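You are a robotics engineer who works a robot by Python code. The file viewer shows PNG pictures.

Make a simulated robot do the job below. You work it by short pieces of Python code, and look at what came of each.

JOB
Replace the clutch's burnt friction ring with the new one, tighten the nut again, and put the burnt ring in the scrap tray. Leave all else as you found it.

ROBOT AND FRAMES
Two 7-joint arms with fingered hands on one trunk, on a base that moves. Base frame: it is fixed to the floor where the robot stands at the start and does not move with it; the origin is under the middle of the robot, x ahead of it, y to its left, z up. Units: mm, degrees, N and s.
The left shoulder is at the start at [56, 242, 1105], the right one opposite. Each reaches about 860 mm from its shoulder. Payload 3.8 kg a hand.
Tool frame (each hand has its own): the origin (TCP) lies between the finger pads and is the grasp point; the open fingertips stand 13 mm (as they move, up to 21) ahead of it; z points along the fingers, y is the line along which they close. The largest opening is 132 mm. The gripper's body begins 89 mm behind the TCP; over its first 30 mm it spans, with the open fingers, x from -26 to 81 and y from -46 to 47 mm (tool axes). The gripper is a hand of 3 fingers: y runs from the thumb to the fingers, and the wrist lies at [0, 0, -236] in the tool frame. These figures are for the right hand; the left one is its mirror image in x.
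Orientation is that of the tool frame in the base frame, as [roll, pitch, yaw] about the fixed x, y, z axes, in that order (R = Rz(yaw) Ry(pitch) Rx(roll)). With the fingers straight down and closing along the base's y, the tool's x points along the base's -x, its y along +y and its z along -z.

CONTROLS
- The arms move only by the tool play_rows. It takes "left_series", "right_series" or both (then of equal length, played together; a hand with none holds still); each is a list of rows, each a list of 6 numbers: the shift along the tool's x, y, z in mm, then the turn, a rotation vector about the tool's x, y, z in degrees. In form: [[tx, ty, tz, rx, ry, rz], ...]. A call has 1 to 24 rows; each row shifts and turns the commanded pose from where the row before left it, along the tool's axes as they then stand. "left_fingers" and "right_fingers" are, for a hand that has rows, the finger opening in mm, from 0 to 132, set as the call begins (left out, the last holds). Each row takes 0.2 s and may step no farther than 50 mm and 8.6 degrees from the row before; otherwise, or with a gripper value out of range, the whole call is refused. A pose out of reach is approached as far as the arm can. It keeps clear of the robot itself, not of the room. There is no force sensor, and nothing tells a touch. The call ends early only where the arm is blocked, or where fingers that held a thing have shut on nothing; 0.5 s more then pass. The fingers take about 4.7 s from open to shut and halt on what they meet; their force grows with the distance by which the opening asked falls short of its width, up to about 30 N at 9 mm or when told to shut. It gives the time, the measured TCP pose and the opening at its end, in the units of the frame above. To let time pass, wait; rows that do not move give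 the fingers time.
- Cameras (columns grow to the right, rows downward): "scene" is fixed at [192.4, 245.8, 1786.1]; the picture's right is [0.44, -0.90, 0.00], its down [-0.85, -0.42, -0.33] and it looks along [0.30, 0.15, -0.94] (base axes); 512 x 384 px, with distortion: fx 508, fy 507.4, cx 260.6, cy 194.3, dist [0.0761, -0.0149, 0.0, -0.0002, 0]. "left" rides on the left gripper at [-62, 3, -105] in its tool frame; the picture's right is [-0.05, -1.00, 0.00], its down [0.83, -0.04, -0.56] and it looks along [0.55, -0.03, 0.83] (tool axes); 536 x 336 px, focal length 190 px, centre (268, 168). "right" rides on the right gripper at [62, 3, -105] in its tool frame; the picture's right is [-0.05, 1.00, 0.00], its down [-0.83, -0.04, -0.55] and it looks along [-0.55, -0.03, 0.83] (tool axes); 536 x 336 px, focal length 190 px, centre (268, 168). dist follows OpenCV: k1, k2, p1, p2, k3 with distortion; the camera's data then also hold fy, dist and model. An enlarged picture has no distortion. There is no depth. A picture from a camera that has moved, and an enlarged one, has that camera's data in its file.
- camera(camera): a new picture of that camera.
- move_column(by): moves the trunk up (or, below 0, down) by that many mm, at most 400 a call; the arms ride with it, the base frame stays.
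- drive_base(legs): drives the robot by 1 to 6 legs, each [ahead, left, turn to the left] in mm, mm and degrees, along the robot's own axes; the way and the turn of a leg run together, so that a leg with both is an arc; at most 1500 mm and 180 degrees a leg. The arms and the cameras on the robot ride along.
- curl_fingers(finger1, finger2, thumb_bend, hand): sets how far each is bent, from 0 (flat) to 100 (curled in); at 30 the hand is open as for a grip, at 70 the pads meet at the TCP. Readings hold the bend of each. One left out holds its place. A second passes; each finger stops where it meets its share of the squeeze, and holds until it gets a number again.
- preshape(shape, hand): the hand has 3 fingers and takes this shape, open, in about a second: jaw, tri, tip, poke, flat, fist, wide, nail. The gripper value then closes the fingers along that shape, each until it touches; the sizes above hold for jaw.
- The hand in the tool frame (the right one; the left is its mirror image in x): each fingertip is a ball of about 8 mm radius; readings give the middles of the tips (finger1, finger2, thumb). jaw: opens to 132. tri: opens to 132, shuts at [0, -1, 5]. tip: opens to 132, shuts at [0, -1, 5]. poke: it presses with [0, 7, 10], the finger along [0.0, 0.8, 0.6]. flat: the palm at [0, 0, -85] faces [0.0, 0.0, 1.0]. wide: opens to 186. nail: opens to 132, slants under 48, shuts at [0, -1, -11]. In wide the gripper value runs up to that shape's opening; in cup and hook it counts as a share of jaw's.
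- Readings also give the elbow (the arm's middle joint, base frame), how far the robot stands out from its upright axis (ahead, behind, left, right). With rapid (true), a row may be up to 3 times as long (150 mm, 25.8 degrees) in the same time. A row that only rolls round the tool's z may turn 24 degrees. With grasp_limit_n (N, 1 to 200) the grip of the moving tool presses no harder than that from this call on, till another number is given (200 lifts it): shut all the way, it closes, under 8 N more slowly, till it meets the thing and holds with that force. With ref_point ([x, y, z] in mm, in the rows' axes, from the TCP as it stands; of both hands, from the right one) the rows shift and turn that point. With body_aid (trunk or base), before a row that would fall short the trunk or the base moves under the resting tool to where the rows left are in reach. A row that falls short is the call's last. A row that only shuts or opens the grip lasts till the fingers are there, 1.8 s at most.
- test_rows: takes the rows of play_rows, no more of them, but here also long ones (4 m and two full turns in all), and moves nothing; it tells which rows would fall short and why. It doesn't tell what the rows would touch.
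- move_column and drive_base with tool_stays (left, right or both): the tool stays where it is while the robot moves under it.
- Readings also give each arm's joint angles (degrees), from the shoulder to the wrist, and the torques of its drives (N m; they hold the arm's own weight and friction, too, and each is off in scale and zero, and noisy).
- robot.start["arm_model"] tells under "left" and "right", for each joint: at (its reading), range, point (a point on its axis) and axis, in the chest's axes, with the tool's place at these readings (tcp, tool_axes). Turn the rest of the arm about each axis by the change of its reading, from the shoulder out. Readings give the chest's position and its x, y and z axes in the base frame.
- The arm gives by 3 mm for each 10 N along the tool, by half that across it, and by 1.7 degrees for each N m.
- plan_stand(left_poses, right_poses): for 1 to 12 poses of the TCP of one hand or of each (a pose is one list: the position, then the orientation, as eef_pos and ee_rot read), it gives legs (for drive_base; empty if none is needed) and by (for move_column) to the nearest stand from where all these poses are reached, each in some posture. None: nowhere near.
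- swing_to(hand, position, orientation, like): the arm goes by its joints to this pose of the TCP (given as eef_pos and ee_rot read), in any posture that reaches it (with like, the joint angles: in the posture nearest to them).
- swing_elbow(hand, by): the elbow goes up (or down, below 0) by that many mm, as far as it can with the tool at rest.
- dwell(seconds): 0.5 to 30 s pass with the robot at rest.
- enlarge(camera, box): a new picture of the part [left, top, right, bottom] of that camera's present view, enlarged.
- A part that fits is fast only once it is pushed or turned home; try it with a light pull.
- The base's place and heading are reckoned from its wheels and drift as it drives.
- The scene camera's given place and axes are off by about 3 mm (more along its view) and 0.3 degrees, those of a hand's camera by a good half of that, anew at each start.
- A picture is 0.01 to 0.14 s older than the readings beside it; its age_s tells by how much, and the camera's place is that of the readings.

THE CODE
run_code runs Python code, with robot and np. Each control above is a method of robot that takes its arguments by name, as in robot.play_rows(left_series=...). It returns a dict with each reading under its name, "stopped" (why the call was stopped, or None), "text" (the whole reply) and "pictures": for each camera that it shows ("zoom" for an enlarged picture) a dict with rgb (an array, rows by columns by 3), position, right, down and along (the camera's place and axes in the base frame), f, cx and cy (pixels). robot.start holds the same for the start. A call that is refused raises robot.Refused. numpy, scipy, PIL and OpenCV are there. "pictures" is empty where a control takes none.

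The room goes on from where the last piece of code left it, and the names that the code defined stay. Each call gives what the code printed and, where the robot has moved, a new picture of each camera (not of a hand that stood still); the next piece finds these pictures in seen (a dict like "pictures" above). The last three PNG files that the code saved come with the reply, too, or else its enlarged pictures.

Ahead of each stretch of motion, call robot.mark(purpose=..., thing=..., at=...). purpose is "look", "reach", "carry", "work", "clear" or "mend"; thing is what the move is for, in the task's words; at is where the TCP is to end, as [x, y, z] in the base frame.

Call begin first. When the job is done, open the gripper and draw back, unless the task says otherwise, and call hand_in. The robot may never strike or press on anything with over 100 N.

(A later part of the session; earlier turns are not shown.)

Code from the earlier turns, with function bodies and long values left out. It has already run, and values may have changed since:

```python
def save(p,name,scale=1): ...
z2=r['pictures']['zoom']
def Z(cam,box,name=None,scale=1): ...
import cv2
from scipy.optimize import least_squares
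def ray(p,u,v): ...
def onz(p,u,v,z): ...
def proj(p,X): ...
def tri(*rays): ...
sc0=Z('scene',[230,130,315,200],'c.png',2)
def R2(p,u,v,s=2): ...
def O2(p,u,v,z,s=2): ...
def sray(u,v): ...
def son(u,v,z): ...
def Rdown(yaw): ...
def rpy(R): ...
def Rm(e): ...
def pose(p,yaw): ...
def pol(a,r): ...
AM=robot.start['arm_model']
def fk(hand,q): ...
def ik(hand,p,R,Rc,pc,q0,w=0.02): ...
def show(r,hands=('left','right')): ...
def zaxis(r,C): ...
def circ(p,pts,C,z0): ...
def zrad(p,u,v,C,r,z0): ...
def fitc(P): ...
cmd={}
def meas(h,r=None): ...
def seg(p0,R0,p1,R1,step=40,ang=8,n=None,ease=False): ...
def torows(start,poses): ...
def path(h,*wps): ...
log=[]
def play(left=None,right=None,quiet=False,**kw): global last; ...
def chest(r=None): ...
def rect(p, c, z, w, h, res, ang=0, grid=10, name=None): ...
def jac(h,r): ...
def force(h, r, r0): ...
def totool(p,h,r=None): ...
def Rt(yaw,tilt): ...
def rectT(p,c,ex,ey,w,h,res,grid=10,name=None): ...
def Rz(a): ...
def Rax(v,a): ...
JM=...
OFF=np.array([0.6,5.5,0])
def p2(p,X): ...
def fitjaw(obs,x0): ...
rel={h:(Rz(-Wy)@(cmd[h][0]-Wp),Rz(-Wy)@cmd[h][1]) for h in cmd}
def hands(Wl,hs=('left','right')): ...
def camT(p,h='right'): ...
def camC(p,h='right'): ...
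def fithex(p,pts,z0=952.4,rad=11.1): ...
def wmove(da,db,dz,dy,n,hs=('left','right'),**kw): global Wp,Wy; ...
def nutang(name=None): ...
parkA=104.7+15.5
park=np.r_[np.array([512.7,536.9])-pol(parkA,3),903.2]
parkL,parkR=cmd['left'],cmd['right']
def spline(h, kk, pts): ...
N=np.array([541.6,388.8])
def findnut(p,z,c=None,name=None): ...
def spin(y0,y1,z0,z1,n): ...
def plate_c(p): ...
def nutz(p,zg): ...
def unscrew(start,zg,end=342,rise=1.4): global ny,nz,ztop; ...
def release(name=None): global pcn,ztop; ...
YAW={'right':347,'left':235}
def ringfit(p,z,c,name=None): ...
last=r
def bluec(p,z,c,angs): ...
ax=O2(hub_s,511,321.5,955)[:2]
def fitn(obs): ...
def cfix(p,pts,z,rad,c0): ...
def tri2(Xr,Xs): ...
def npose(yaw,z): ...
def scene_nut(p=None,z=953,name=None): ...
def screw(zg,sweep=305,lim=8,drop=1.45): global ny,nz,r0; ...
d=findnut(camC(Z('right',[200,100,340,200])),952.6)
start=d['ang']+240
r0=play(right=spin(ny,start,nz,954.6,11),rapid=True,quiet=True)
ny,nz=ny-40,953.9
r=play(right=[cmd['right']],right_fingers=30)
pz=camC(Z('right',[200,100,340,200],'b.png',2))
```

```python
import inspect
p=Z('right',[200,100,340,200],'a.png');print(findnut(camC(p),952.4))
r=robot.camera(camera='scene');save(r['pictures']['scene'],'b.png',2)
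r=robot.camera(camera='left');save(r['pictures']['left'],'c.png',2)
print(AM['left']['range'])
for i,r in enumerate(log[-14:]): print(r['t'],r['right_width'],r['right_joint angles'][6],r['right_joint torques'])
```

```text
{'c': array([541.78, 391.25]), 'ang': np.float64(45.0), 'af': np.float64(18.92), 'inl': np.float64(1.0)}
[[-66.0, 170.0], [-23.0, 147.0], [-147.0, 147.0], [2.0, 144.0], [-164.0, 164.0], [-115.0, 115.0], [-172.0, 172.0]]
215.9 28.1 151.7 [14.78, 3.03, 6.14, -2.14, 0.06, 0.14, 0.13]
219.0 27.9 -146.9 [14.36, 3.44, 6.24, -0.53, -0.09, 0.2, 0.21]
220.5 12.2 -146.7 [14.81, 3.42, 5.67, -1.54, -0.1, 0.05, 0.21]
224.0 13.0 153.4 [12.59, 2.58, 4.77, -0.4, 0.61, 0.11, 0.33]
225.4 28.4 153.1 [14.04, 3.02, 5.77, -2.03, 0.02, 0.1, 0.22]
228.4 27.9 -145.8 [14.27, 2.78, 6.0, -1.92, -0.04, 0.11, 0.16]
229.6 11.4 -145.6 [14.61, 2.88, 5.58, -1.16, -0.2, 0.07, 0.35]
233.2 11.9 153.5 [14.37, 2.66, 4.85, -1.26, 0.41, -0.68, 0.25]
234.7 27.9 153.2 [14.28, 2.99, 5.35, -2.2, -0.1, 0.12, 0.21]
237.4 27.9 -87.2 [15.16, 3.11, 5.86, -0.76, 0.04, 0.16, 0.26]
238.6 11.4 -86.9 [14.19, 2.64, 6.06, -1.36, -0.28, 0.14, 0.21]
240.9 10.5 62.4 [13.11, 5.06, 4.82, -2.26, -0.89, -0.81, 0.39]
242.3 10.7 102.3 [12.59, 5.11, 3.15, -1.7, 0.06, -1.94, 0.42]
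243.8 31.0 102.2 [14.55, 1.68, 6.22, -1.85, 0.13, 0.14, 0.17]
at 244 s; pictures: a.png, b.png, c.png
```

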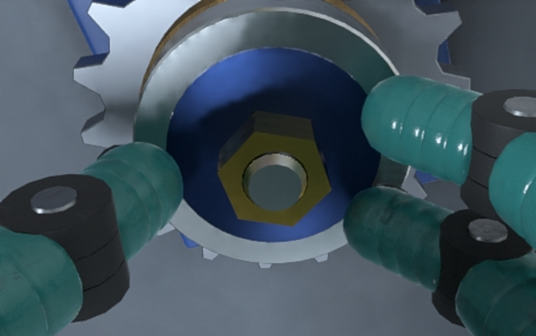

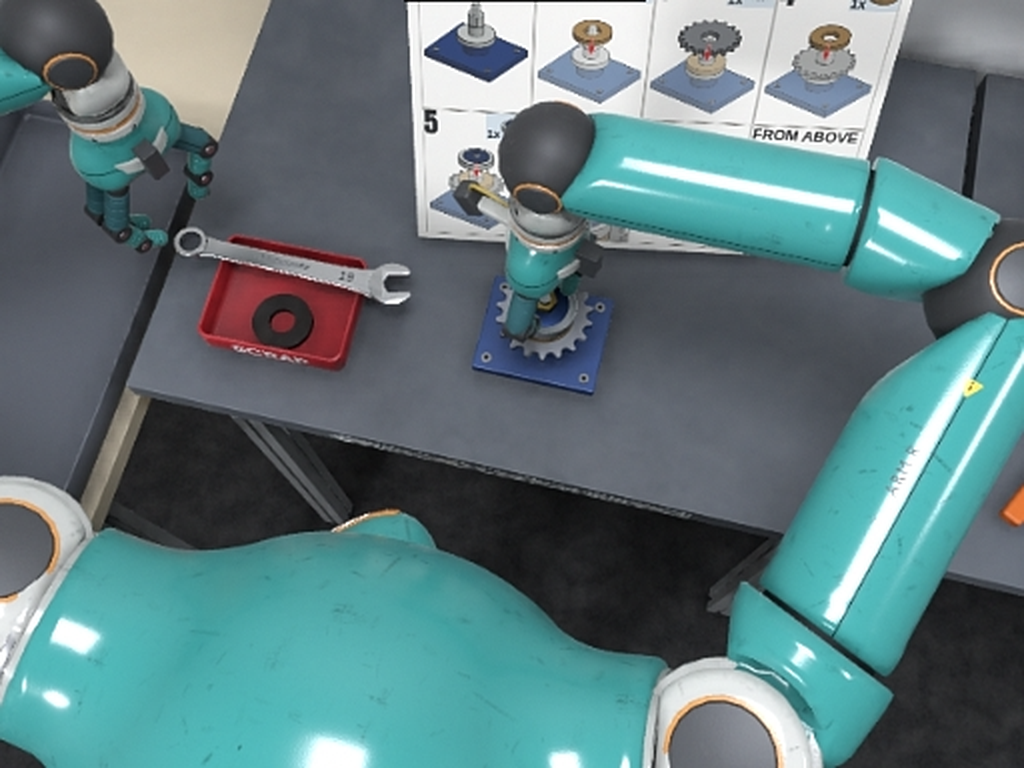

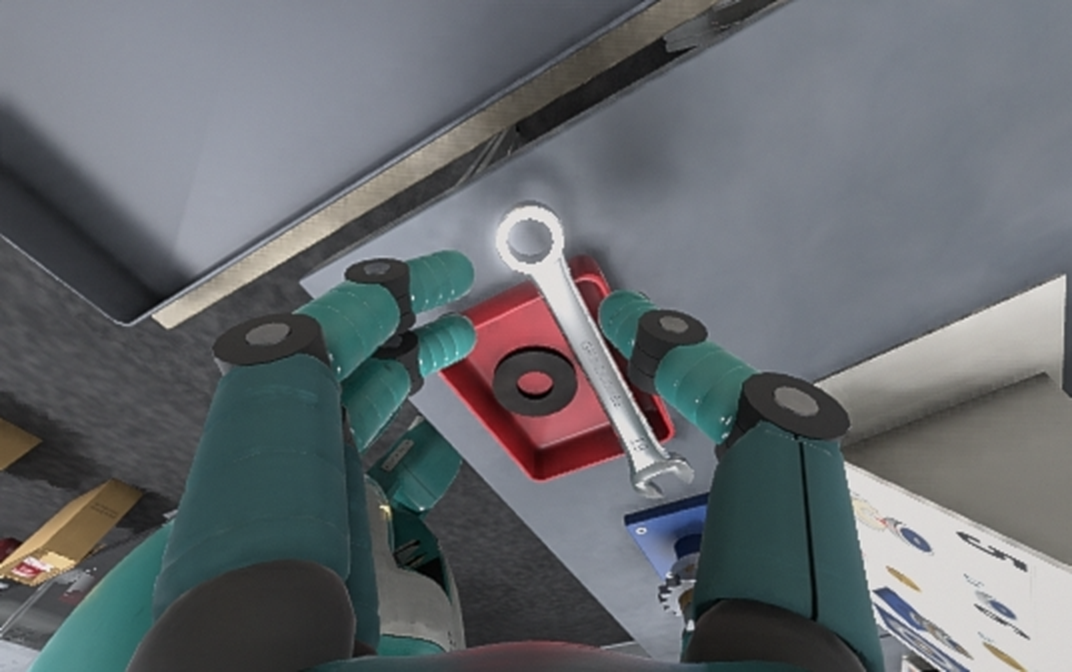

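```python
def np2(yaw,z,c=(541.6,391.0)):
    R=Rdown(yaw);return (np.r_[c,z]-R@[1.2,1.55,0],R)
robot.mark(purpose='reach',thing='nut',at=[540,390,954])
r0=play(right=[np2(96.5,953.9),np2(105,953.9)],quiet=True);print(r0['right_joint torques'])
r=play(right=[cmd['right']],right_fingers=0,grasp_limit_n=20,quiet=True);print(r['right_width'],r['right_joint torques'])
robot.mark(purpose='work',thing='nut',at=[540,390,954])
r=play(right=[np2(105-30*s,953.9-0.1*s) for s in np.arange(1,6)/5]);print(r['right_width'],r['right_joint torques'])
p=Z('right',[200,100,340,200],'a.png');print(findnut(camC(p),952.4))
```

```text
[14.07, 2.15, 5.72, -2.05, 0.08, 0.14, 0.18]
13.6 [13.35, 2.48, 5.02, -1.29, 0.16, 0.18, 0.3]
t 247.4 stopped None
right [538.4, 393.1, 953.2] [179.5, -0.3, 75.6] w 13.7 jaw bend [66.0, 64.0, 66.0]
  tips [[12.4, 13.4, 5.5], [-12.2, 17.3, 6.3], [-0.3, -14.6, 4.3]]
  q [120.4, 50.6, -80.2, 112.0, 103.2, -84.7, 114.5] tau [12.99, 3.18, 4.14, -0.9, 0.95, -1.17, 0.47] elb [557.7, 95.0, 1210.8]
base [121.0, 337.3, 13.1] chest [150.4, 344.2, 1114.8]
right cmd [539.79 390.24 953.8 ] err [-1.39  2.86 -0.6 ] [ 0.16 -0.56  0.6 ]
13.7 [12.99, 3.18, 4.14, -0.9, 0.95, -1.17, 0.47]
{'c': array([541.01, 388.51]), 'ang': np.float64(32.7), 'af': np.float64(18.68), 'inl': np.float64(0.4)}
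at 247 s; pictures: scene, right, a.png
```

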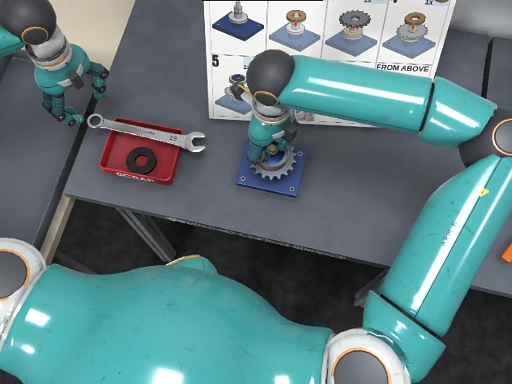

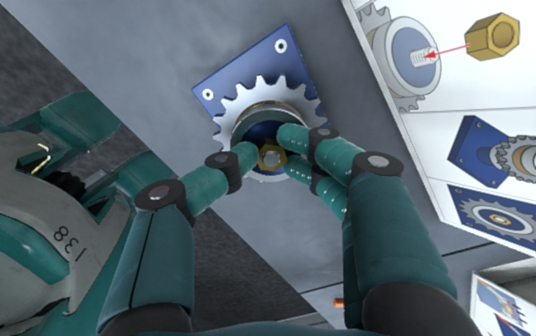

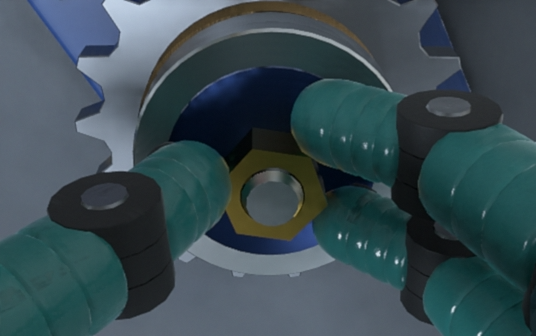

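```python
print(rel,park,parkA,parkL,parkR)
Rc,pc=chest()
for wy in (152.7,140,120,100):
  for out in (32,0):
    W=np.r_[N+pol(wy,out),954.8];H=hands([(W,wy)])
    for h in H:
        p,R=H[h][0]
        if h=='left': R=Rdown(np.degrees(np.arctan2(R[1,0],R[0,0])))
        q0=np.array(last[h+'_joint angles']);
        if h=='right': q0[6]=-100
        q,e,el=ik(h,p,R,Rc,pc,q0);print(wy,out,h,p.round(0),q.round(0),round(e,2))
pl=Z('left',[220,80,380,260]);rect(camC(pl,'left'),(462,730),908,70,70,0.1,104.7,grid=10,name='a.png')
ps=Z('scene',[75,95,225,195]);rect(ps,(488,638),904,260,70,0.22,104.7,grid=10,name='b.png')
```

```text
{'left': (array([193.64, -54.15,  -2.2 ]), array([[-0.65,  0.76, -0.05],
       [ 0.75,  0.66,  0.08],
       [ 0.1 ,  0.02, -1.  ]])), 'right': (array([ 3.58, -0.71, -0.48]), array([[-0.96,  0.28,  0.  ],
       [ 0.28,  0.96,  0.  ],
       [ 0.  ,  0.  , -1.  ]]))} [514.21 534.31 903.2 ] 120.2 (array([463.6, 728.9, 901. ]), array([[-0.32, -0.95, -0.05],
       [-0.94,  0.32, -0.08],
       [ 0.1 ,  0.02, -1.  ]])) (array([513.02, 537.75, 902.72]), array([[ 0.24, -0.97,  0.  ],
       [-0.97, -0.24,  0.  ],
       [ 0.  ,  0.  , -1.  ]]))
152.7 32 left [366. 540. 953.] [ 84.  52. -35. 144. -76. 115. 109.] 5.68
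152.7 32 right [510. 406. 954.] [ 121.   47.  -79.  114.  104.  -85. -121.] 0.0
152.7 0 left [394. 526. 953.] [109.  65. -64. 140. -75.  91. 102.] 0.0
152.7 0 right [539. 391. 954.] [ 120.   51.  -80.  112.  104.  -85. -127.] 0.0
140 32 left [404. 575. 953.] [105.  75. -63. 140. -75.  90.  77.] 0.0
140 32 right [515. 412. 954.] [ 121.   46.  -80.  112.  104.  -85. -109.] 0.0
140 0 left [428. 555. 953.] [106.  69. -65. 135. -77.  91.  78.] 0.0
140 0 right [539. 392. 954.] [ 120.   51.  -80.  111.  104.  -85. -114.] 0.0
120 32 left [476. 611. 953.] [104.  75. -66. 125. -78.  92.  42.] 0.0
120 32 right [524. 420. 954.] [121.  45. -80. 109. 104. -85. -91.] 0.0
120 0 left [492. 584. 953.] [106.  69. -67. 121. -79.  92.  45.] 0.0
120 0 right [540. 392. 954.] [120.  50. -80. 111. 104. -85. -95.] 0.0
100 32 left [556. 620. 953.] [106.  67. -69. 106. -81.  93.  12.] 0.0
100 32 right [536. 424. 954.] [121.  45. -80. 106. 104. -85. -73.] 0.0
100 0 left [561. 589. 953.] [107.  62. -69. 105. -82.  93.  16.] 0.0
100 0 right [542. 392. 954.] [120.  50. -80. 111. 104. -85. -75.] 0.0
at 247 s; pictures: a.png, b.png
```

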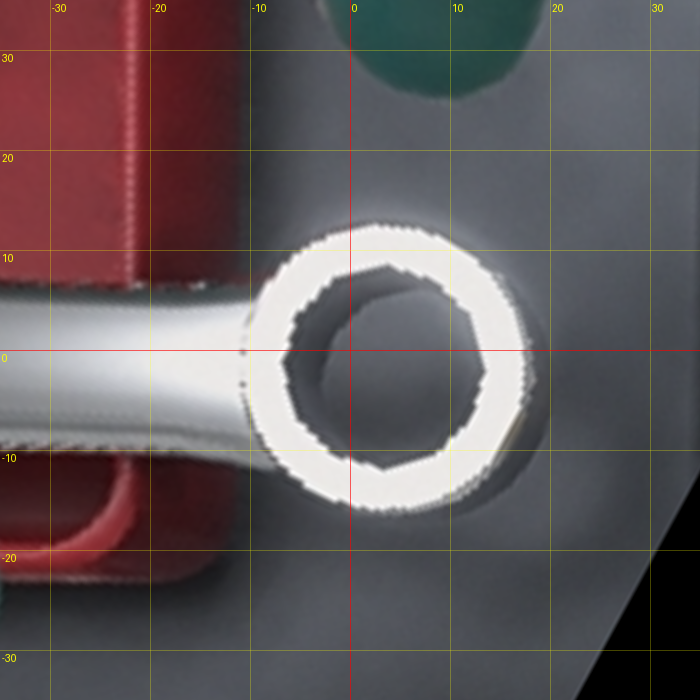

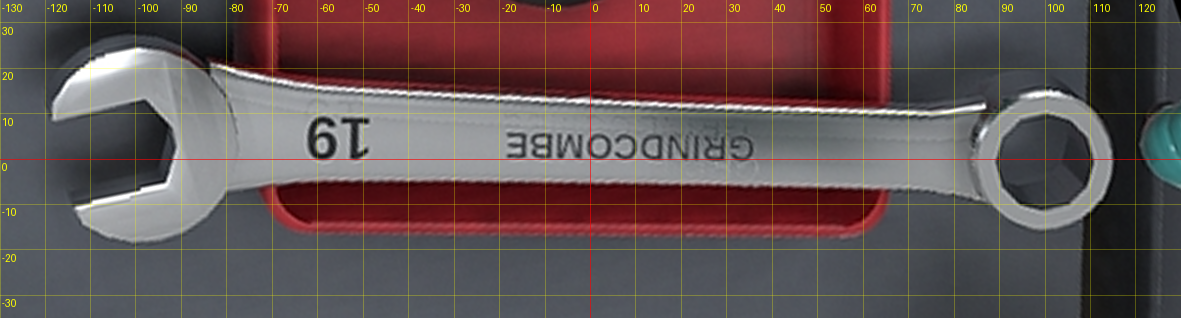

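```python
for wy,out in ((152.7,24),(152,22),(150,24),(148,26)):
    L=[]
    for W,y in ((np.r_[park[:2],975],120.2),(np.r_[N+pol(140,60),975],140),(np.r_[N+pol(wy,out),975],wy),(np.r_[N+pol(wy,out),954.8],wy),(np.r_[N,954.8],wy)):
        p,R=hands([(W,y)])['left'][0];L.append((p,Rdown(np.degrees(np.arctan2(R[1,0],R[0,0])))))
    t=robot.test_rows(left_series=torows(cmd['left'],L));print(wy,out,t['text'][:500])
    print(ik('left',*L[3],*chest(),np.array(last['left_joint angles']))[:2])
print(sorted({(tuple(np.round(r['chest position'])),r['trunk travel left (down, up)'][1]) for r in log if 'chest position' in r},key=lambda x:x[1])[::8])
```

```text
152.7 24 every row is in reach
left fingertips at the last pose, as now bent (base frame): [[366.0, 532.0, 950.0], [372.0, 508.0, 950.0], [425.0, 533.0, 951.0]]
(array([ 86.57,  54.1 , -37.46, 144.  , -76.57, 112.08, 108.54]), np.float64(0.23085690640999562))
152 22 every row is in reach
left fingertips at the last pose, as now bent (base frame): [[368.0, 534.0, 950.0], [373.0, 510.0, 950.0], [426.0, 535.0, 951.0]]
(array([ 99.64,  64.73, -53.52, 144.  , -75.15,  96.92, 103.11]), np.float64(0.08559758324816458))
150 24 every row is in reach
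left fingertips at the last pose, as now bent (base frame): [[373.0, 540.0, 950.0], [378.0, 516.0, 950.0], [431.0, 539.0, 951.0]]
(array([107.32,  69.8 , -63.13, 143.83, -74.35,  89.96,  97.25]), np.float64(0.003279244815031323))
148 26 every row is in reach
left fingertips at the last pose, as now bent (base frame): [[379.0, 546.0, 950.0], [382.0, 522.0, 950.0], [437.0, 543.0, 951.0]]
(array([106.77,  71.19, -63.09, 143.27, -74.47,  90.  ,  93.24]), np.float64(0.0030961126394532753))
[((np.float64(149.0), np.float64(344.0), np.float64(1115.0)), 69.0), ((np.float64(151.0), np.float64(343.0), np.float64(1113.0)), 69.0), ((np.float64(151.0), np.float64(345.0), np.float64(1116.0)), 69.0), ((np.float64(150.0), np.float64(343.0), np.float64(1114.0)), 70.0)]
at 247 s; pictures: scene
```

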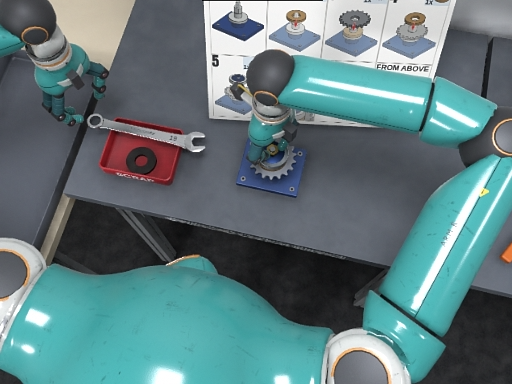

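```python
robot.mark(purpose='work',thing='nut',at=[540,390,954])
r=play(right=[np2(75-8*s,953.8) for s in np.arange(1,5)/4],right_fingers=0,grasp_limit_n=30,quiet=True);print(r['right_width'],r['right_joint torques'])
p=Z('right',[200,100,340,200],'a.png');print(findnut(camC(p),952.4))
robot.mark(purpose='clear',thing='nut',at=[540,390,954])
r=play(right=[cmd['right']],right_fingers=28,quiet=True);print(r['right_width'],r['right_joint torques'])
p=Z('right',[200,100,340,200],'b.png');print(findnut(camC(p),952.4))
```

```text
10.9 [9.77, 1.6, 3.19, -1.53, -0.07, -0.5, 0.2]
{'c': array([541.41, 384.29]), 'ang': np.float64(47.7), 'af': np.float64(4.34), 'inl': np.float64(0.48)}
32.7 [13.73, 2.97, 5.53, -2.05, 0.05, 0.14, 0.2]
{'c': array([541.41, 390.62]), 'ang': np.float64(34.3), 'af': np.float64(18.98), 'inl': np.float64(0.55)}
at 250 s; pictures: scene, right, a.png, b.png
```

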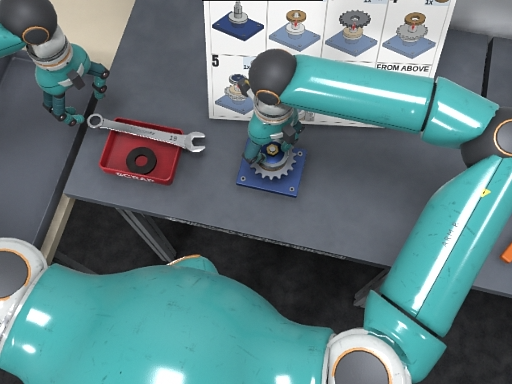

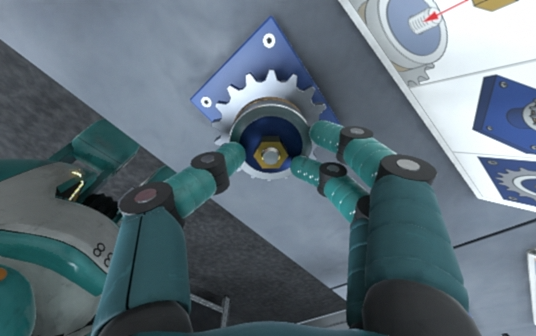

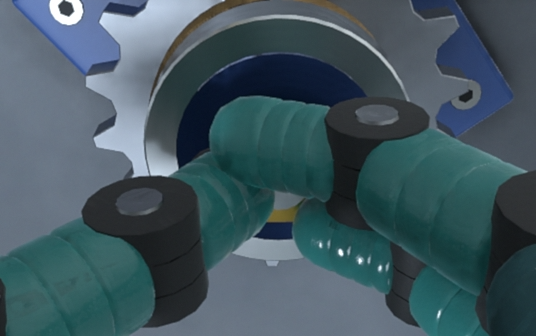

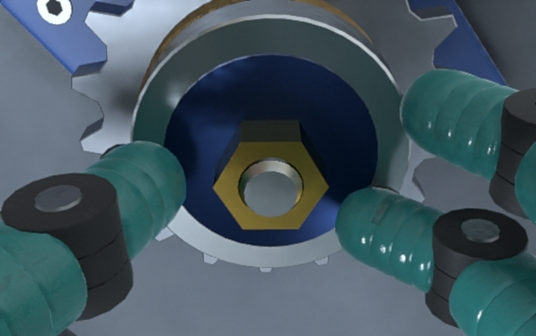

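```python
for wy,out in ((154.3,24),(154.3,32),(158,32),(165,32)):
    L=[]
    for W,y in ((np.r_[park[:2],975],120.2),(np.r_[N+pol(140,60),975],140),(np.r_[N+pol(wy,out),975],wy),(np.r_[N+pol(wy,out),954.8],wy)):
        p,R=hands([(W,y)])['left'][0];L.append((p,Rdown(np.degrees(np.arctan2(R[1,0],R[0,0])))))
    t=robot.test_rows(left_series=torows(cmd['left'],L));print(wy,out,t['text'][:700])
print(robot.start['chest position'],robot.start['chest axes'],robot.start['trunk travel left (down, up)'])
```

```text
154.3 24 every row is in reach
left fingertips at the last pose, as now bent (base frame): [[341.0, 537.0, 950.0], [347.0, 514.0, 950.0], [399.0, 540.0, 951.0]]
154.3 32 left hand would fall short: row 3, 4 (row 3: joint 4, 6 at its end (1 is at the shoulder); short by 10.0 mm and 2.0 degrees; another posture of the arm reaches the last pose; with body_aid the robot looks for a place from which the rows are in reach)
left fingertips at the last pose, as now bent (base frame): [[334.0, 540.0, 950.0], [340.0, 517.0, 950.0], [392.0, 544.0, 951.0]]
158 32 left hand would fall short: row 3, 4 (row 3: joint 4, 6 at its end (1 is at the shoulder); short by 34.0 mm and 8.0 degrees; another posture of the arm reaches the last pose; with body_aid the robot looks for a place from which the rows are in reach)
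left fingertips at the last pose, as now bent (base frame): [[324.0, 527.0, 950.0], [332.0, 504.0, 950.0], [382.0, 534.0, 951.0]]
165 32 left hand would fall short: row 3, 4 (row 3: joint 4, 6 at its end (1 is at the shoulder); short by 67.0 mm and 15.0 degrees; the last pose is in reach with the trunk moved by -50.0 mm; with body_aid the robot looks for a place from which the rows are in reach)
left fingertips at the last pose, as now bent (base frame): [[309.0, 499.0, 949.0], [320.0, 477.0, 949.0], [366.0, 513.0, 951.0]]
[29.1, -0.3, 1114.7] [[0.9262, 0.0, -0.3771], [0.0, 1.0, 0.0], [0.3771, 0.0, 0.9262]] [-412.0, 70.0]
at 250 s; pictures: scene
```

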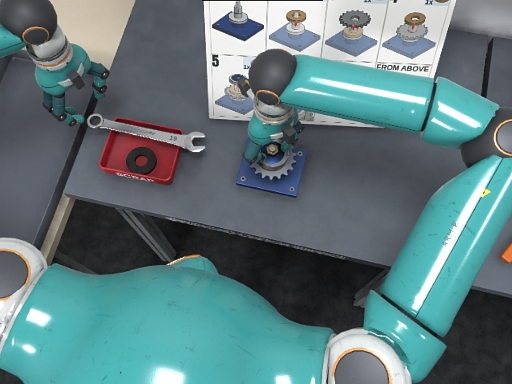

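```python
YAW['right']=67
robot.mark(purpose='reach',thing='wrench',at=[513,538,904])
p0=cmd['right'][0]
Rr=spline('right',[2,7,13],[[p0[0],p0[1],984,67],[528,460,992,170],[513,537.7,968,284]])
r=play(right=Rr[:2],quiet=True) if False else None
r=play(right=Rr,rapid=True,right_fingers=54)
m0={h:meas(h) for h in cmd}
r=robot.move_column(by=-40);last=r;log.append(r);show(r,['left','right'])
for h in cmd:
    d=meas(h)[0]-m0[h][0];print(h,d);cmd[h]=(cmd[h][0]+[0,0,-40.],cmd[h][1])
print(scene_nut(name='c.png'))
pl=Z('left',[200,90,340,210],'a.png');pr=Z('right',[190,80,350,220],'b.png')
```

```text
Traceback (most recent call last):
  File "code98", line 6, in <module>
    r=play(right=Rr,rapid=True,right_fingers=54)
  File "code14", line 32, in play
    r=robot.play_rows(**a,**kw);last=r;log.append(r)
Refused: row 6 steps farther than a row can; nothing moved
at 250 s; pictures: scene
```

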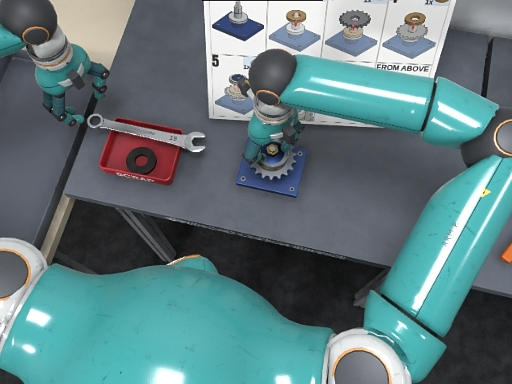

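```python
YAW['right']=67
robot.mark(purpose='reach',thing='wrench',at=[513,538,904])
p0=cmd['right'][0]
Rr=spline('right',[2,9,15],[[p0[0],p0[1],984,67],[528,460,992,175],[513,537.7,968,284]])
r=play(right=Rr,rapid=True,right_fingers=54)
m0={h:meas(h) for h in cmd}
r=robot.move_column(by=-40);last=r;log.append(r);show(r,['left','right'])
for h in cmd:
    d=meas(h)[0]-m0[h][0];print(h,d);cmd[h]=(cmd[h][0]+[0,0,-40.],cmd[h][1])
print(scene_nut(name='c.png'))
pl=Z('left',[200,90,340,210],'a.png');pr=Z('right',[190,80,350,220],'b.png')
```

```text
t 253.3 stopped None
right [511.0, 537.6, 968.2] [-180.0, 0.0, -75.8] w 54.0 jaw bend [54.0, 54.0, 54.0]
  tips [[12.7, 34.4, 4.9], [-11.9, 34.9, 5.1], [-0.2, -36.1, 3.7]]
  q [117.9, 22.3, -68.2, 86.0, 95.7, -96.7, -91.5] tau [15.16, 4.21, 6.39, -0.74, 0.01, 0.26, 0.28] elb [548.7, 244.8, 1169.4]
base [121.0, 337.2, 13.1] chest [149.2, 344.1, 1115.3]
right cmd [513.  537.7 968. ] err [-2.  -0.1  0.2] [ 0.  -0.   0.2]
t 254.4 stopped None
left [467.9, 728.4, 923.4] [-179.5, 0.3, -107.1] w 40.3 jaw bend [58.0, 58.0, 58.0]
  tips [[-11.8, 28.6, 5.9], [12.4, 27.7, 5.2], [0.2, -28.1, 3.5]]
  q [79.8, 89.2, -33.6, 121.4, -78.8, 101.1, 25.0] tau [8.97, 7.59, 6.2, -0.5, -0.04, -0.03, 0.01] elb [229.6, 902.9, 1096.5]
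right [511.1, 536.2, 926.9] [180.0, -0.1, -76.2] w 54.0 jaw bend [54.0, 54.0, 54.0]
  tips [[12.7, 34.4, 4.9], [-11.9, 34.9, 5.1], [-0.2, -36.1, 3.7]]
  q [112.5, 17.4, -52.8, 88.2, 83.5, -111.7, -88.6] tau [15.77, 2.48, 5.38, 0.67, -0.1, 0.21, 0.21] elb [557.7, 259.1, 1058.0]
base [121.0, 337.2, 13.1] chest [162.9, 346.7, 1071.9]
left [  3.2   0.2 -41.4]
right [  0.1  -1.4 -41.3]
(np.float64(952.5), np.float64(0.01), {'c': array([539.9 , 394.26]), 'ang': np.float64(34.5), 'af': np.float64(18.95), 'inl': np.float64(1.0)})
at 254 s; pictures: scene, right, left, c.png, a.png, b.png
```

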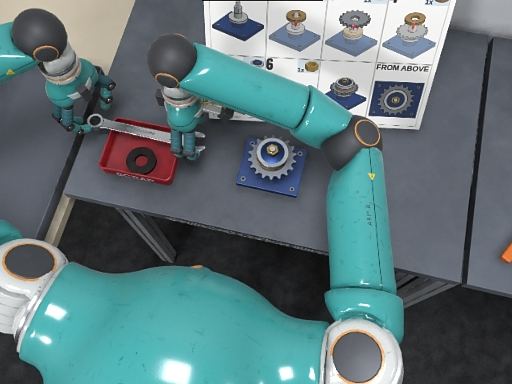

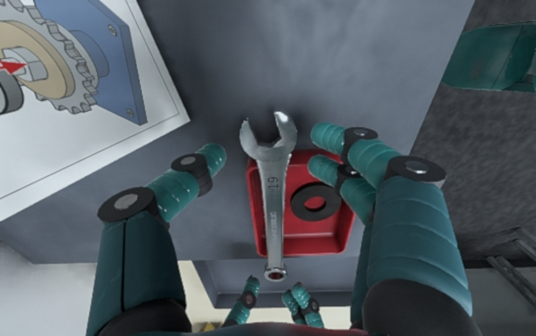

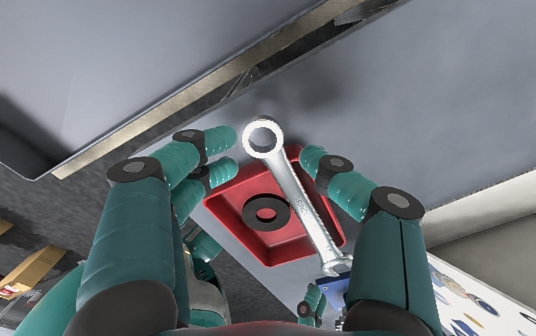

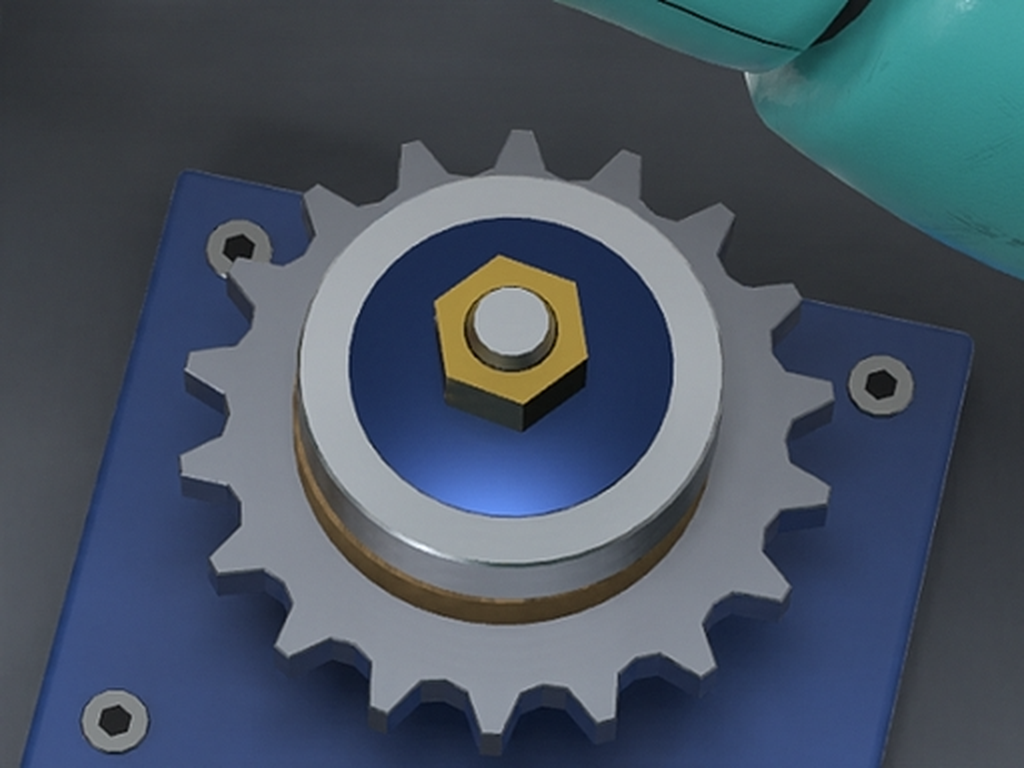

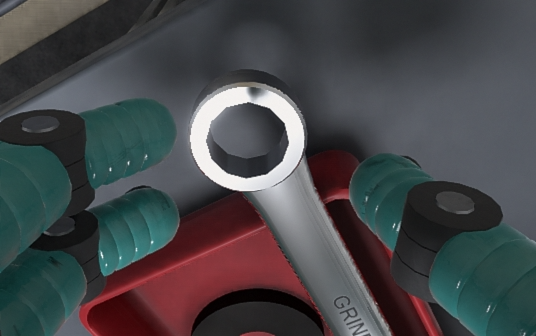

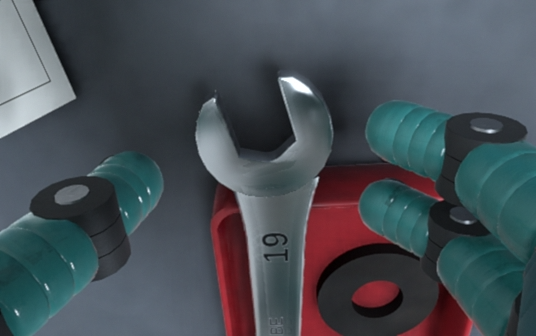

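```python
def ringfit(pl,z,c,name=None):
    im=rect(camC(pl,'left'),c,z,50,50,0.06,0,grid=5,name=name).astype(float)
    m=(im.min(2)>200).astype(np.uint8);m=cv2.morphologyEx(m,cv2.MORPH_OPEN,np.ones((9,9)))
    cs,_=cv2.findContours(m,cv2.RETR_EXTERNAL,cv2.CHAIN_APPROX_NONE);P=max(cs,key=len)[:,0].astype(float);W=im.shape[0]/2
    P=np.c_[(P[:,0]-W)*0.06,-(P[:,1]-W)*0.06]
    s=least_squares(lambda x:np.linalg.norm(P-x[:2],axis=1)-x[2],[*P.mean(0),14.6],loss='cauchy',f_scale=0.1)
    return np.array(c)+s.x[:2],s.x[2],(np.abs(s.fun)<0.2).mean()
for z in (903,906,909): print(z,ringfit(pl,z,(461,733),'a.png' if z==906 else None))
rect(camC(pr),(513,537.7),904,70,70,0.08,104,grid=5,name='b.png')
ps=Z('scene',[65,95,125,145],'c.png')
print(cmd['left'][0],cmd['right'][0],JM)
```

```text
903 (array([461.33, 732.83]), np.float64(14.248556479534058), np.float64(0.5279249898083979))
906 (array([461.85, 734.14]), np.float64(10.103299476462187), np.float64(0.3654970760233918))
909 (array([462.29, 735.51]), np.float64(9.850877248232717), np.float64(0.3730636833046472))
[464. 728. 920.] [513.  537.7 928. ] {'tipL': (-14.3, 9.75, 0), 'inL': (6.75, 9.75, 0), 'inR': (6.75, -9.75, 0), 'tipR': (-14.3, -9.75, 0), 'tipLb': (-14.3, 9.75, -7.7), 'inLb': (6.75, 9.75, -7.7), 'inRb': (6.75, -9.75, -7.7), 'tipRb': (-14.3, -9.75, -7.7)}
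at 254 s; pictures: a.png, b.png, c.png
```

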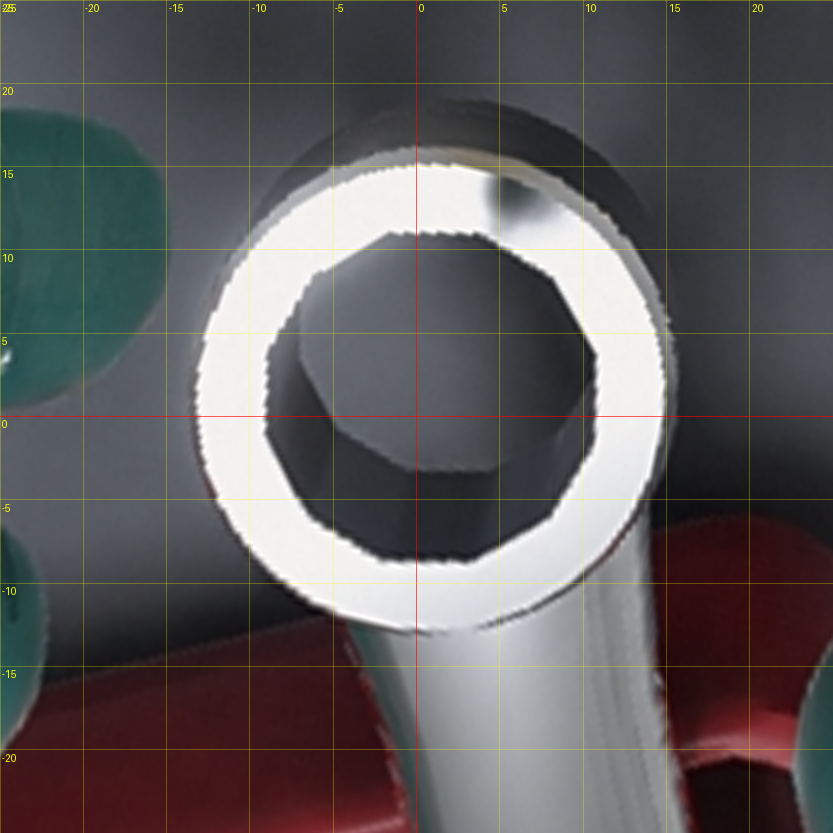

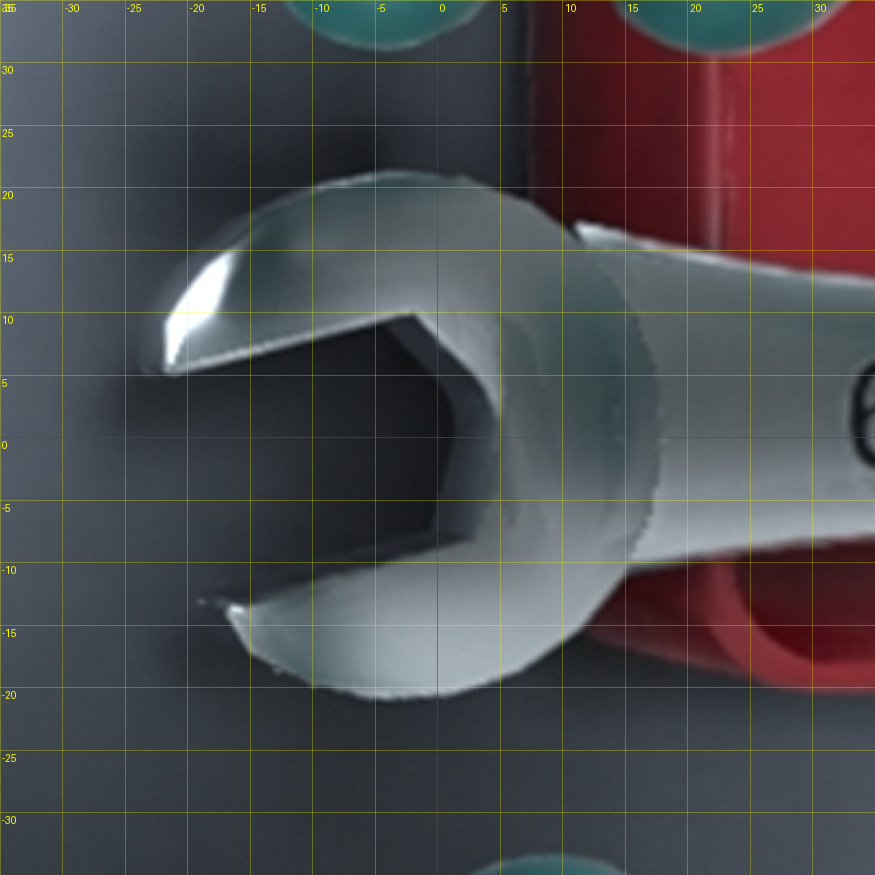

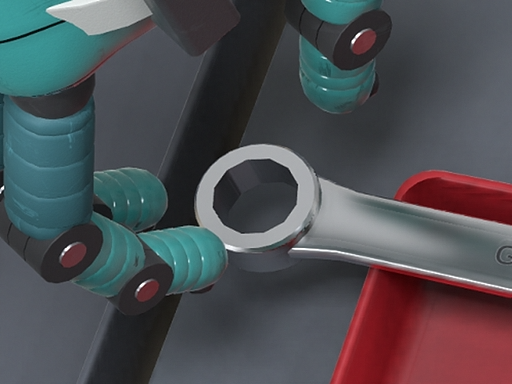

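```python
rect(ps,(463,735),907.5,40,40,0.05,0,grid=5,name='a.png')
print(OFF)
def ray_(p,u,v):
    d=np.array(p['along'])+np.array(p['right'])*(u-p['cx'])/p['f']+np.array(p['down'])*(v-p['cy'])/p['f'];return np.array(p['position'],float),d/np.linalg.norm(d)
def tri_(*rs):
    A=sum(np.eye(3)-np.outer(d,d) for o,d in rs);b=sum((np.eye(3)-np.outer(d,d))@o for o,d in rs);X=np.linalg.solve(A,b)
    return X,[np.linalg.norm(np.cross(X-o,d)) for o,d in rs]
o,d=ray_(ps,256,196.5)
uv=proj(camC(pl,'left'),np.array([461.85,734.14,906]));print(uv)
X,e=tri_((o-OFF,d),ray_(pl,*uv));print(X,e,meas('left')[1].T@(X-meas('left')[0]))
pr2=Z('right',[220,250,330,320],'b.png')
```

```text
[0.6 5.5 0. ]
[247.09 141.59]
[462.55 730.04 901.95] [np.float64(0.63583776174536), np.float64(0.6358377617453143)] [ 0.12  5.79 21.4 ]
at 254 s; pictures: a.png, b.png
```

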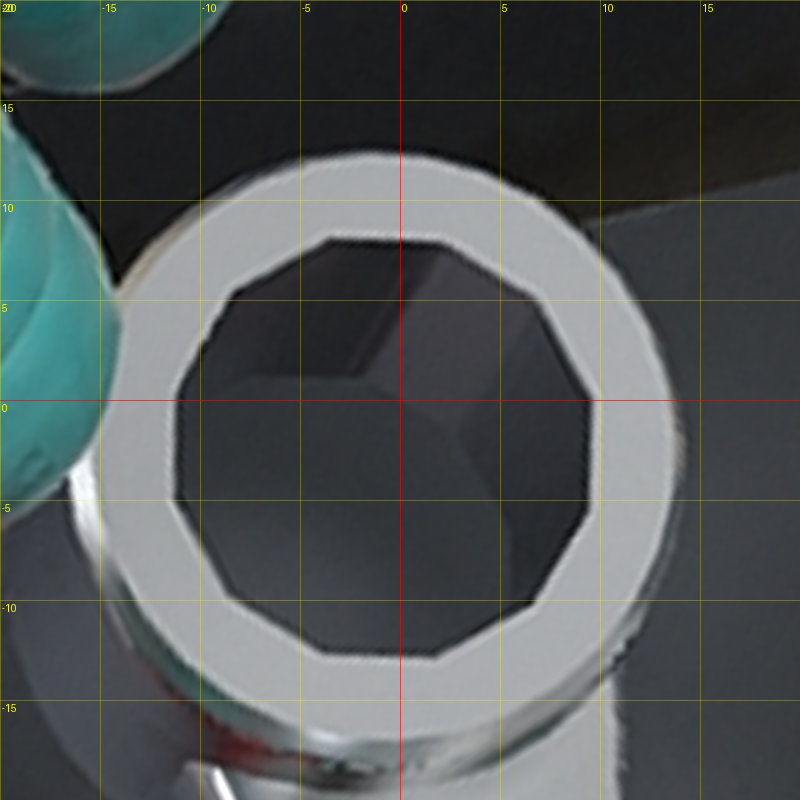

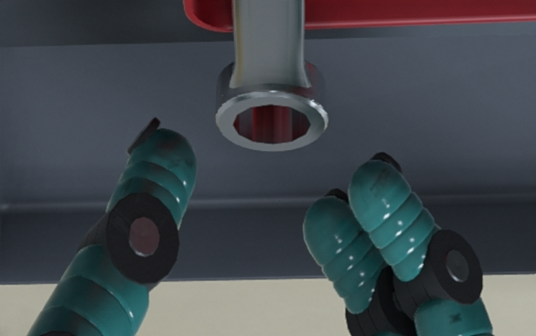

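```python
pL,RL=cmd['left'];pR,RR=cmd['right']
tL=pL+RL@[-0.3,4.3,22.3];tR=pR+RR@[2.4,-0.7,24.3]
robot.mark(purpose='reach',thing='wrench',at=[float(x) for x in tL])
L=[(np.r_[tL[:2],916],RL),(np.r_[tL[:2],906],RL),(tL,RL)]
Rr=[(np.r_[tR[:2],922],RR),(np.r_[tR[:2],912],RR),(tR,RR)]
rg0=play(left=L,right=Rr)
pl=Z('left',[200,90,340,210]);pr=Z('right',[190,80,350,220])
rect(camC(pl,'left'),tL[:2],tL[2]+2,70,70,0.08,253-90,grid=5,name='a.png')
rect(camC(pr),tR[:2],tR[2],80,60,0.08,284-90,grid=5,name='b.png')
pr2=Z('right',[220,266,330,336],'c.png')
```

```text
t 255.5 stopped None
left [461.1, 729.1, 901.7] [-179.7, 0.2, -107.1] w 40.3 jaw bend [58.0, 58.0, 58.0]
  tips [[-11.8, 28.6, 5.9], [12.4, 27.7, 5.2], [0.2, -28.1, 3.5]]
  q [76.4, 90.2, -34.4, 123.2, -80.7, 97.6, 24.8] tau [8.69, 8.72, 6.43, -0.53, 0.09, -0.04, 0.0] elb [220.9, 903.4, 1094.9]
right [512.7, 536.2, 903.8] [180.0, -0.2, -76.2] w 54.0 jaw bend [54.0, 54.0, 54.0]
  tips [[12.7, 34.4, 4.9], [-11.9, 34.9, 5.1], [-0.2, -36.1, 3.7]]
  q [113.3, 20.0, -59.2, 89.6, 85.9, -105.4, -88.2] tau [15.53, 2.58, 6.55, -0.38, -0.01, 0.15, 0.19] elb [562.4, 250.7, 1064.6]
base [121.0, 337.2, 13.1] chest [162.9, 346.8, 1071.9]
left cmd [459.98 729.54 897.7 ] err [ 1.12 -0.44  4.  ] [ 0.1  -0.35 -0.1 ]
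right cmd [514.26 535.54 903.7 ] err [-1.56  0.66  0.1 ] [-0.19 -0.05 -0.2 ]
at 255 s; pictures: scene, right, left, a.png, b.png, c.png
```

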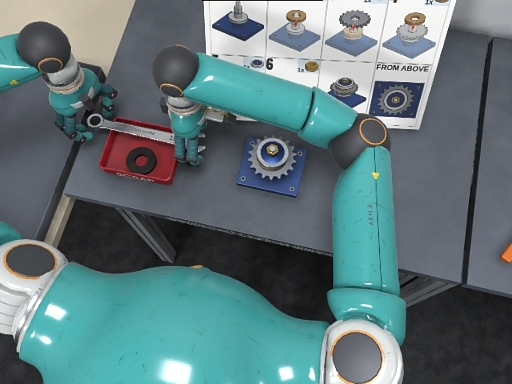

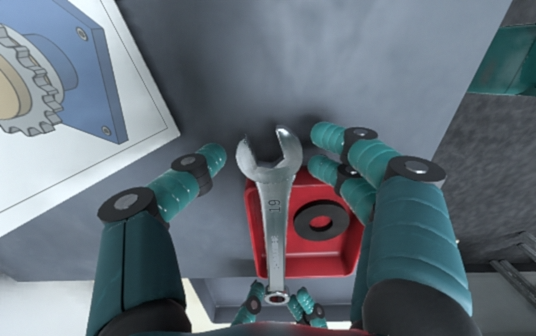

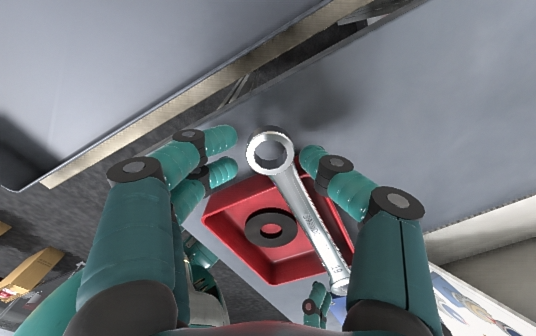

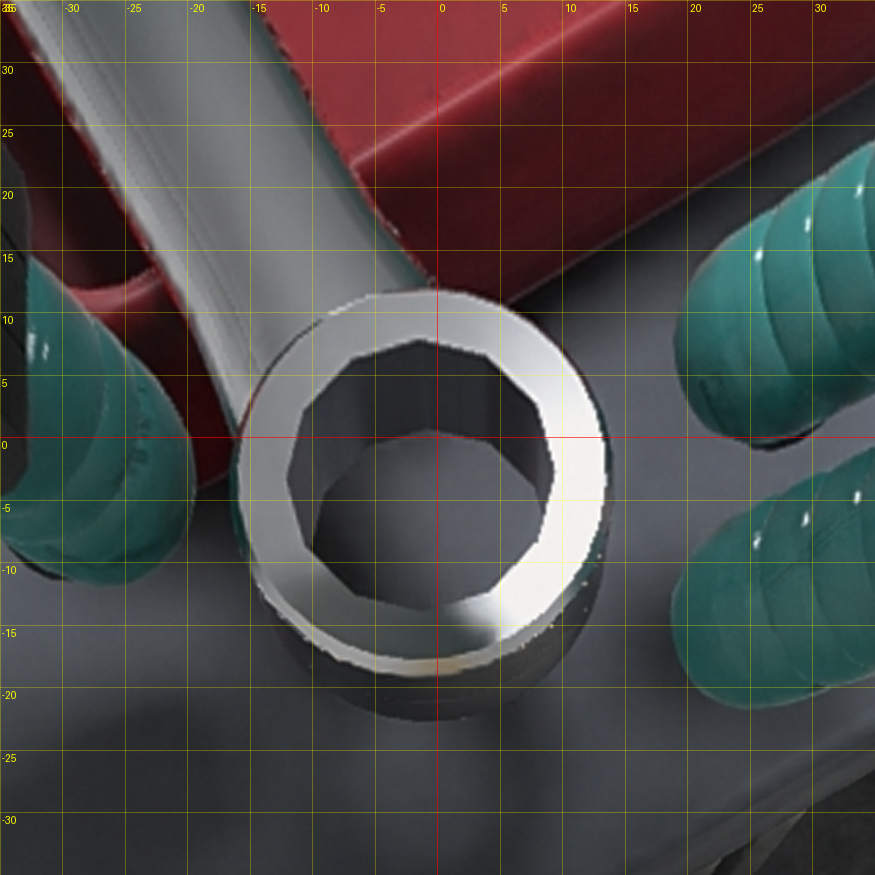

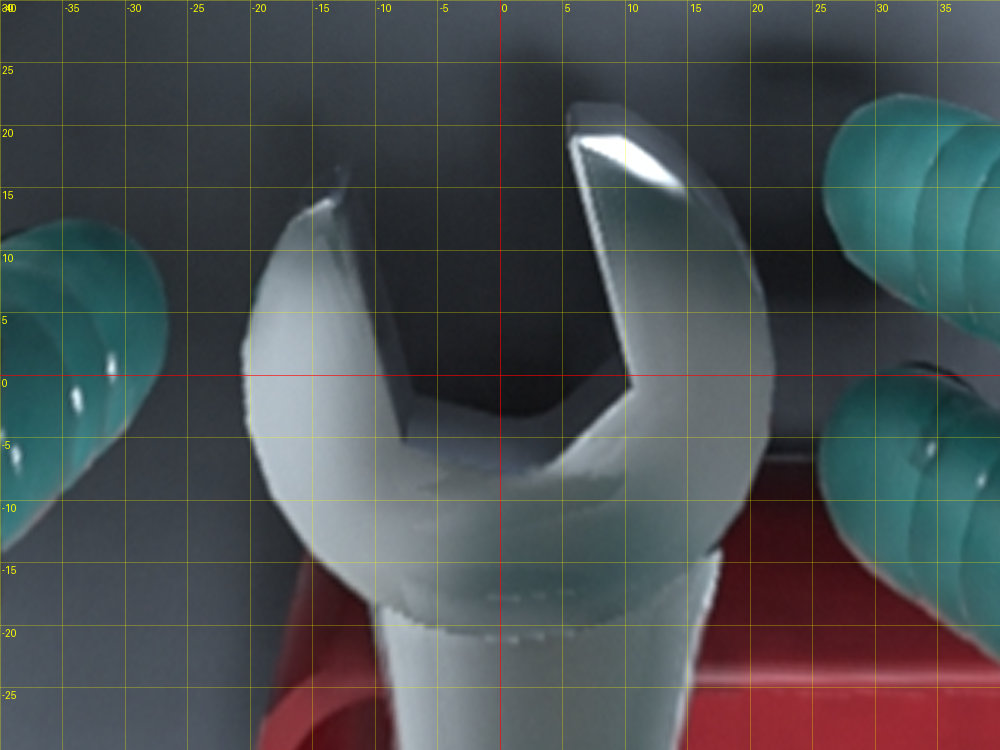

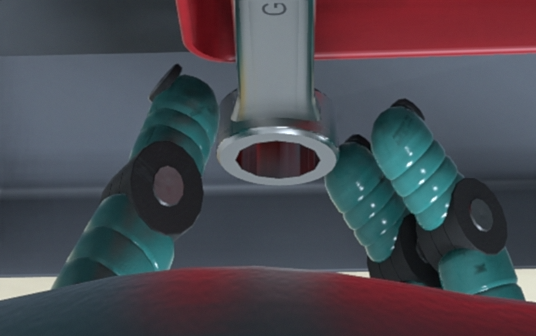

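```python
pL,RL=cmd['left']
r=play(left=[(pL+RL@[-2.6,-2.3,0],RL)],quiet=True);rg0=r
r=play(left=[cmd['left']],right=[cmd['right']],left_fingers=0,right_fingers=0,grasp_limit_n=12)
def gripviews():
    tL,RL=cmd['left'];tR,RR=cmd['right'];yl=np.degrees(np.arctan2(RL[1,0],RL[0,0]));yr=np.degrees(np.arctan2(RR[1,0],RR[0,0]))
    rect(camC(Z('left',[200,90,340,210]),'left'),tL[:2],tL[2]+2,70,60,0.1,yl-90,grid=5,name='a.png')
    rect(camC(Z('right',[190,80,350,220])),tR[:2],tR[2]-0.5,80,60,0.08,yr-90,grid=5,name='b.png')
    Z('right',[220,266,330,336],'c.png')
gripviews()
```

```text
t 257.7 stopped None
left [465.2, 730.4, 902.0] [-179.8, 0.2, -107.1] w 22.1 jaw bend [63.0, 63.0, 64.0]
  tips [[-11.9, 18.5, 4.8], [12.4, 20.3, 4.4], [-0.2, -17.6, 4.3]]
  q [76.6, 89.8, -34.6, 122.3, -81.0, 97.9, 24.2] tau [8.73, 9.4, 6.6, -0.78, -0.05, 0.34, -0.04] elb [226.6, 904.0, 1093.1]
right [512.6, 536.3, 903.5] [180.0, -0.2, -76.2] w 36.6 jaw bend [60.0, 58.0, 59.0]
  tips [[12.4, 24.9, 5.9], [-11.8, 27.1, 5.4], [0.2, -27.1, 3.5]]
  q [113.3, 20.0, -59.2, 89.6, 85.8, -105.4, -88.3] tau [16.81, 3.06, 6.01, 0.26, 0.05, -0.12, 0.2] elb [562.2, 250.8, 1062.5]
base [121.0, 337.2, 13.1] chest [163.0, 346.8, 1071.9]
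left cmd [462.94 731.36 897.7 ] err [ 2.26 -0.96  4.3 ] [ 0.13 -0.25 -0.1 ]
right cmd [514.26 535.54 903.7 ] err [-1.66  0.76 -0.2 ] [-0.19 -0.05 -0.2 ]
at 258 s; pictures: scene, right, left, a.png, b.png, c.png
```

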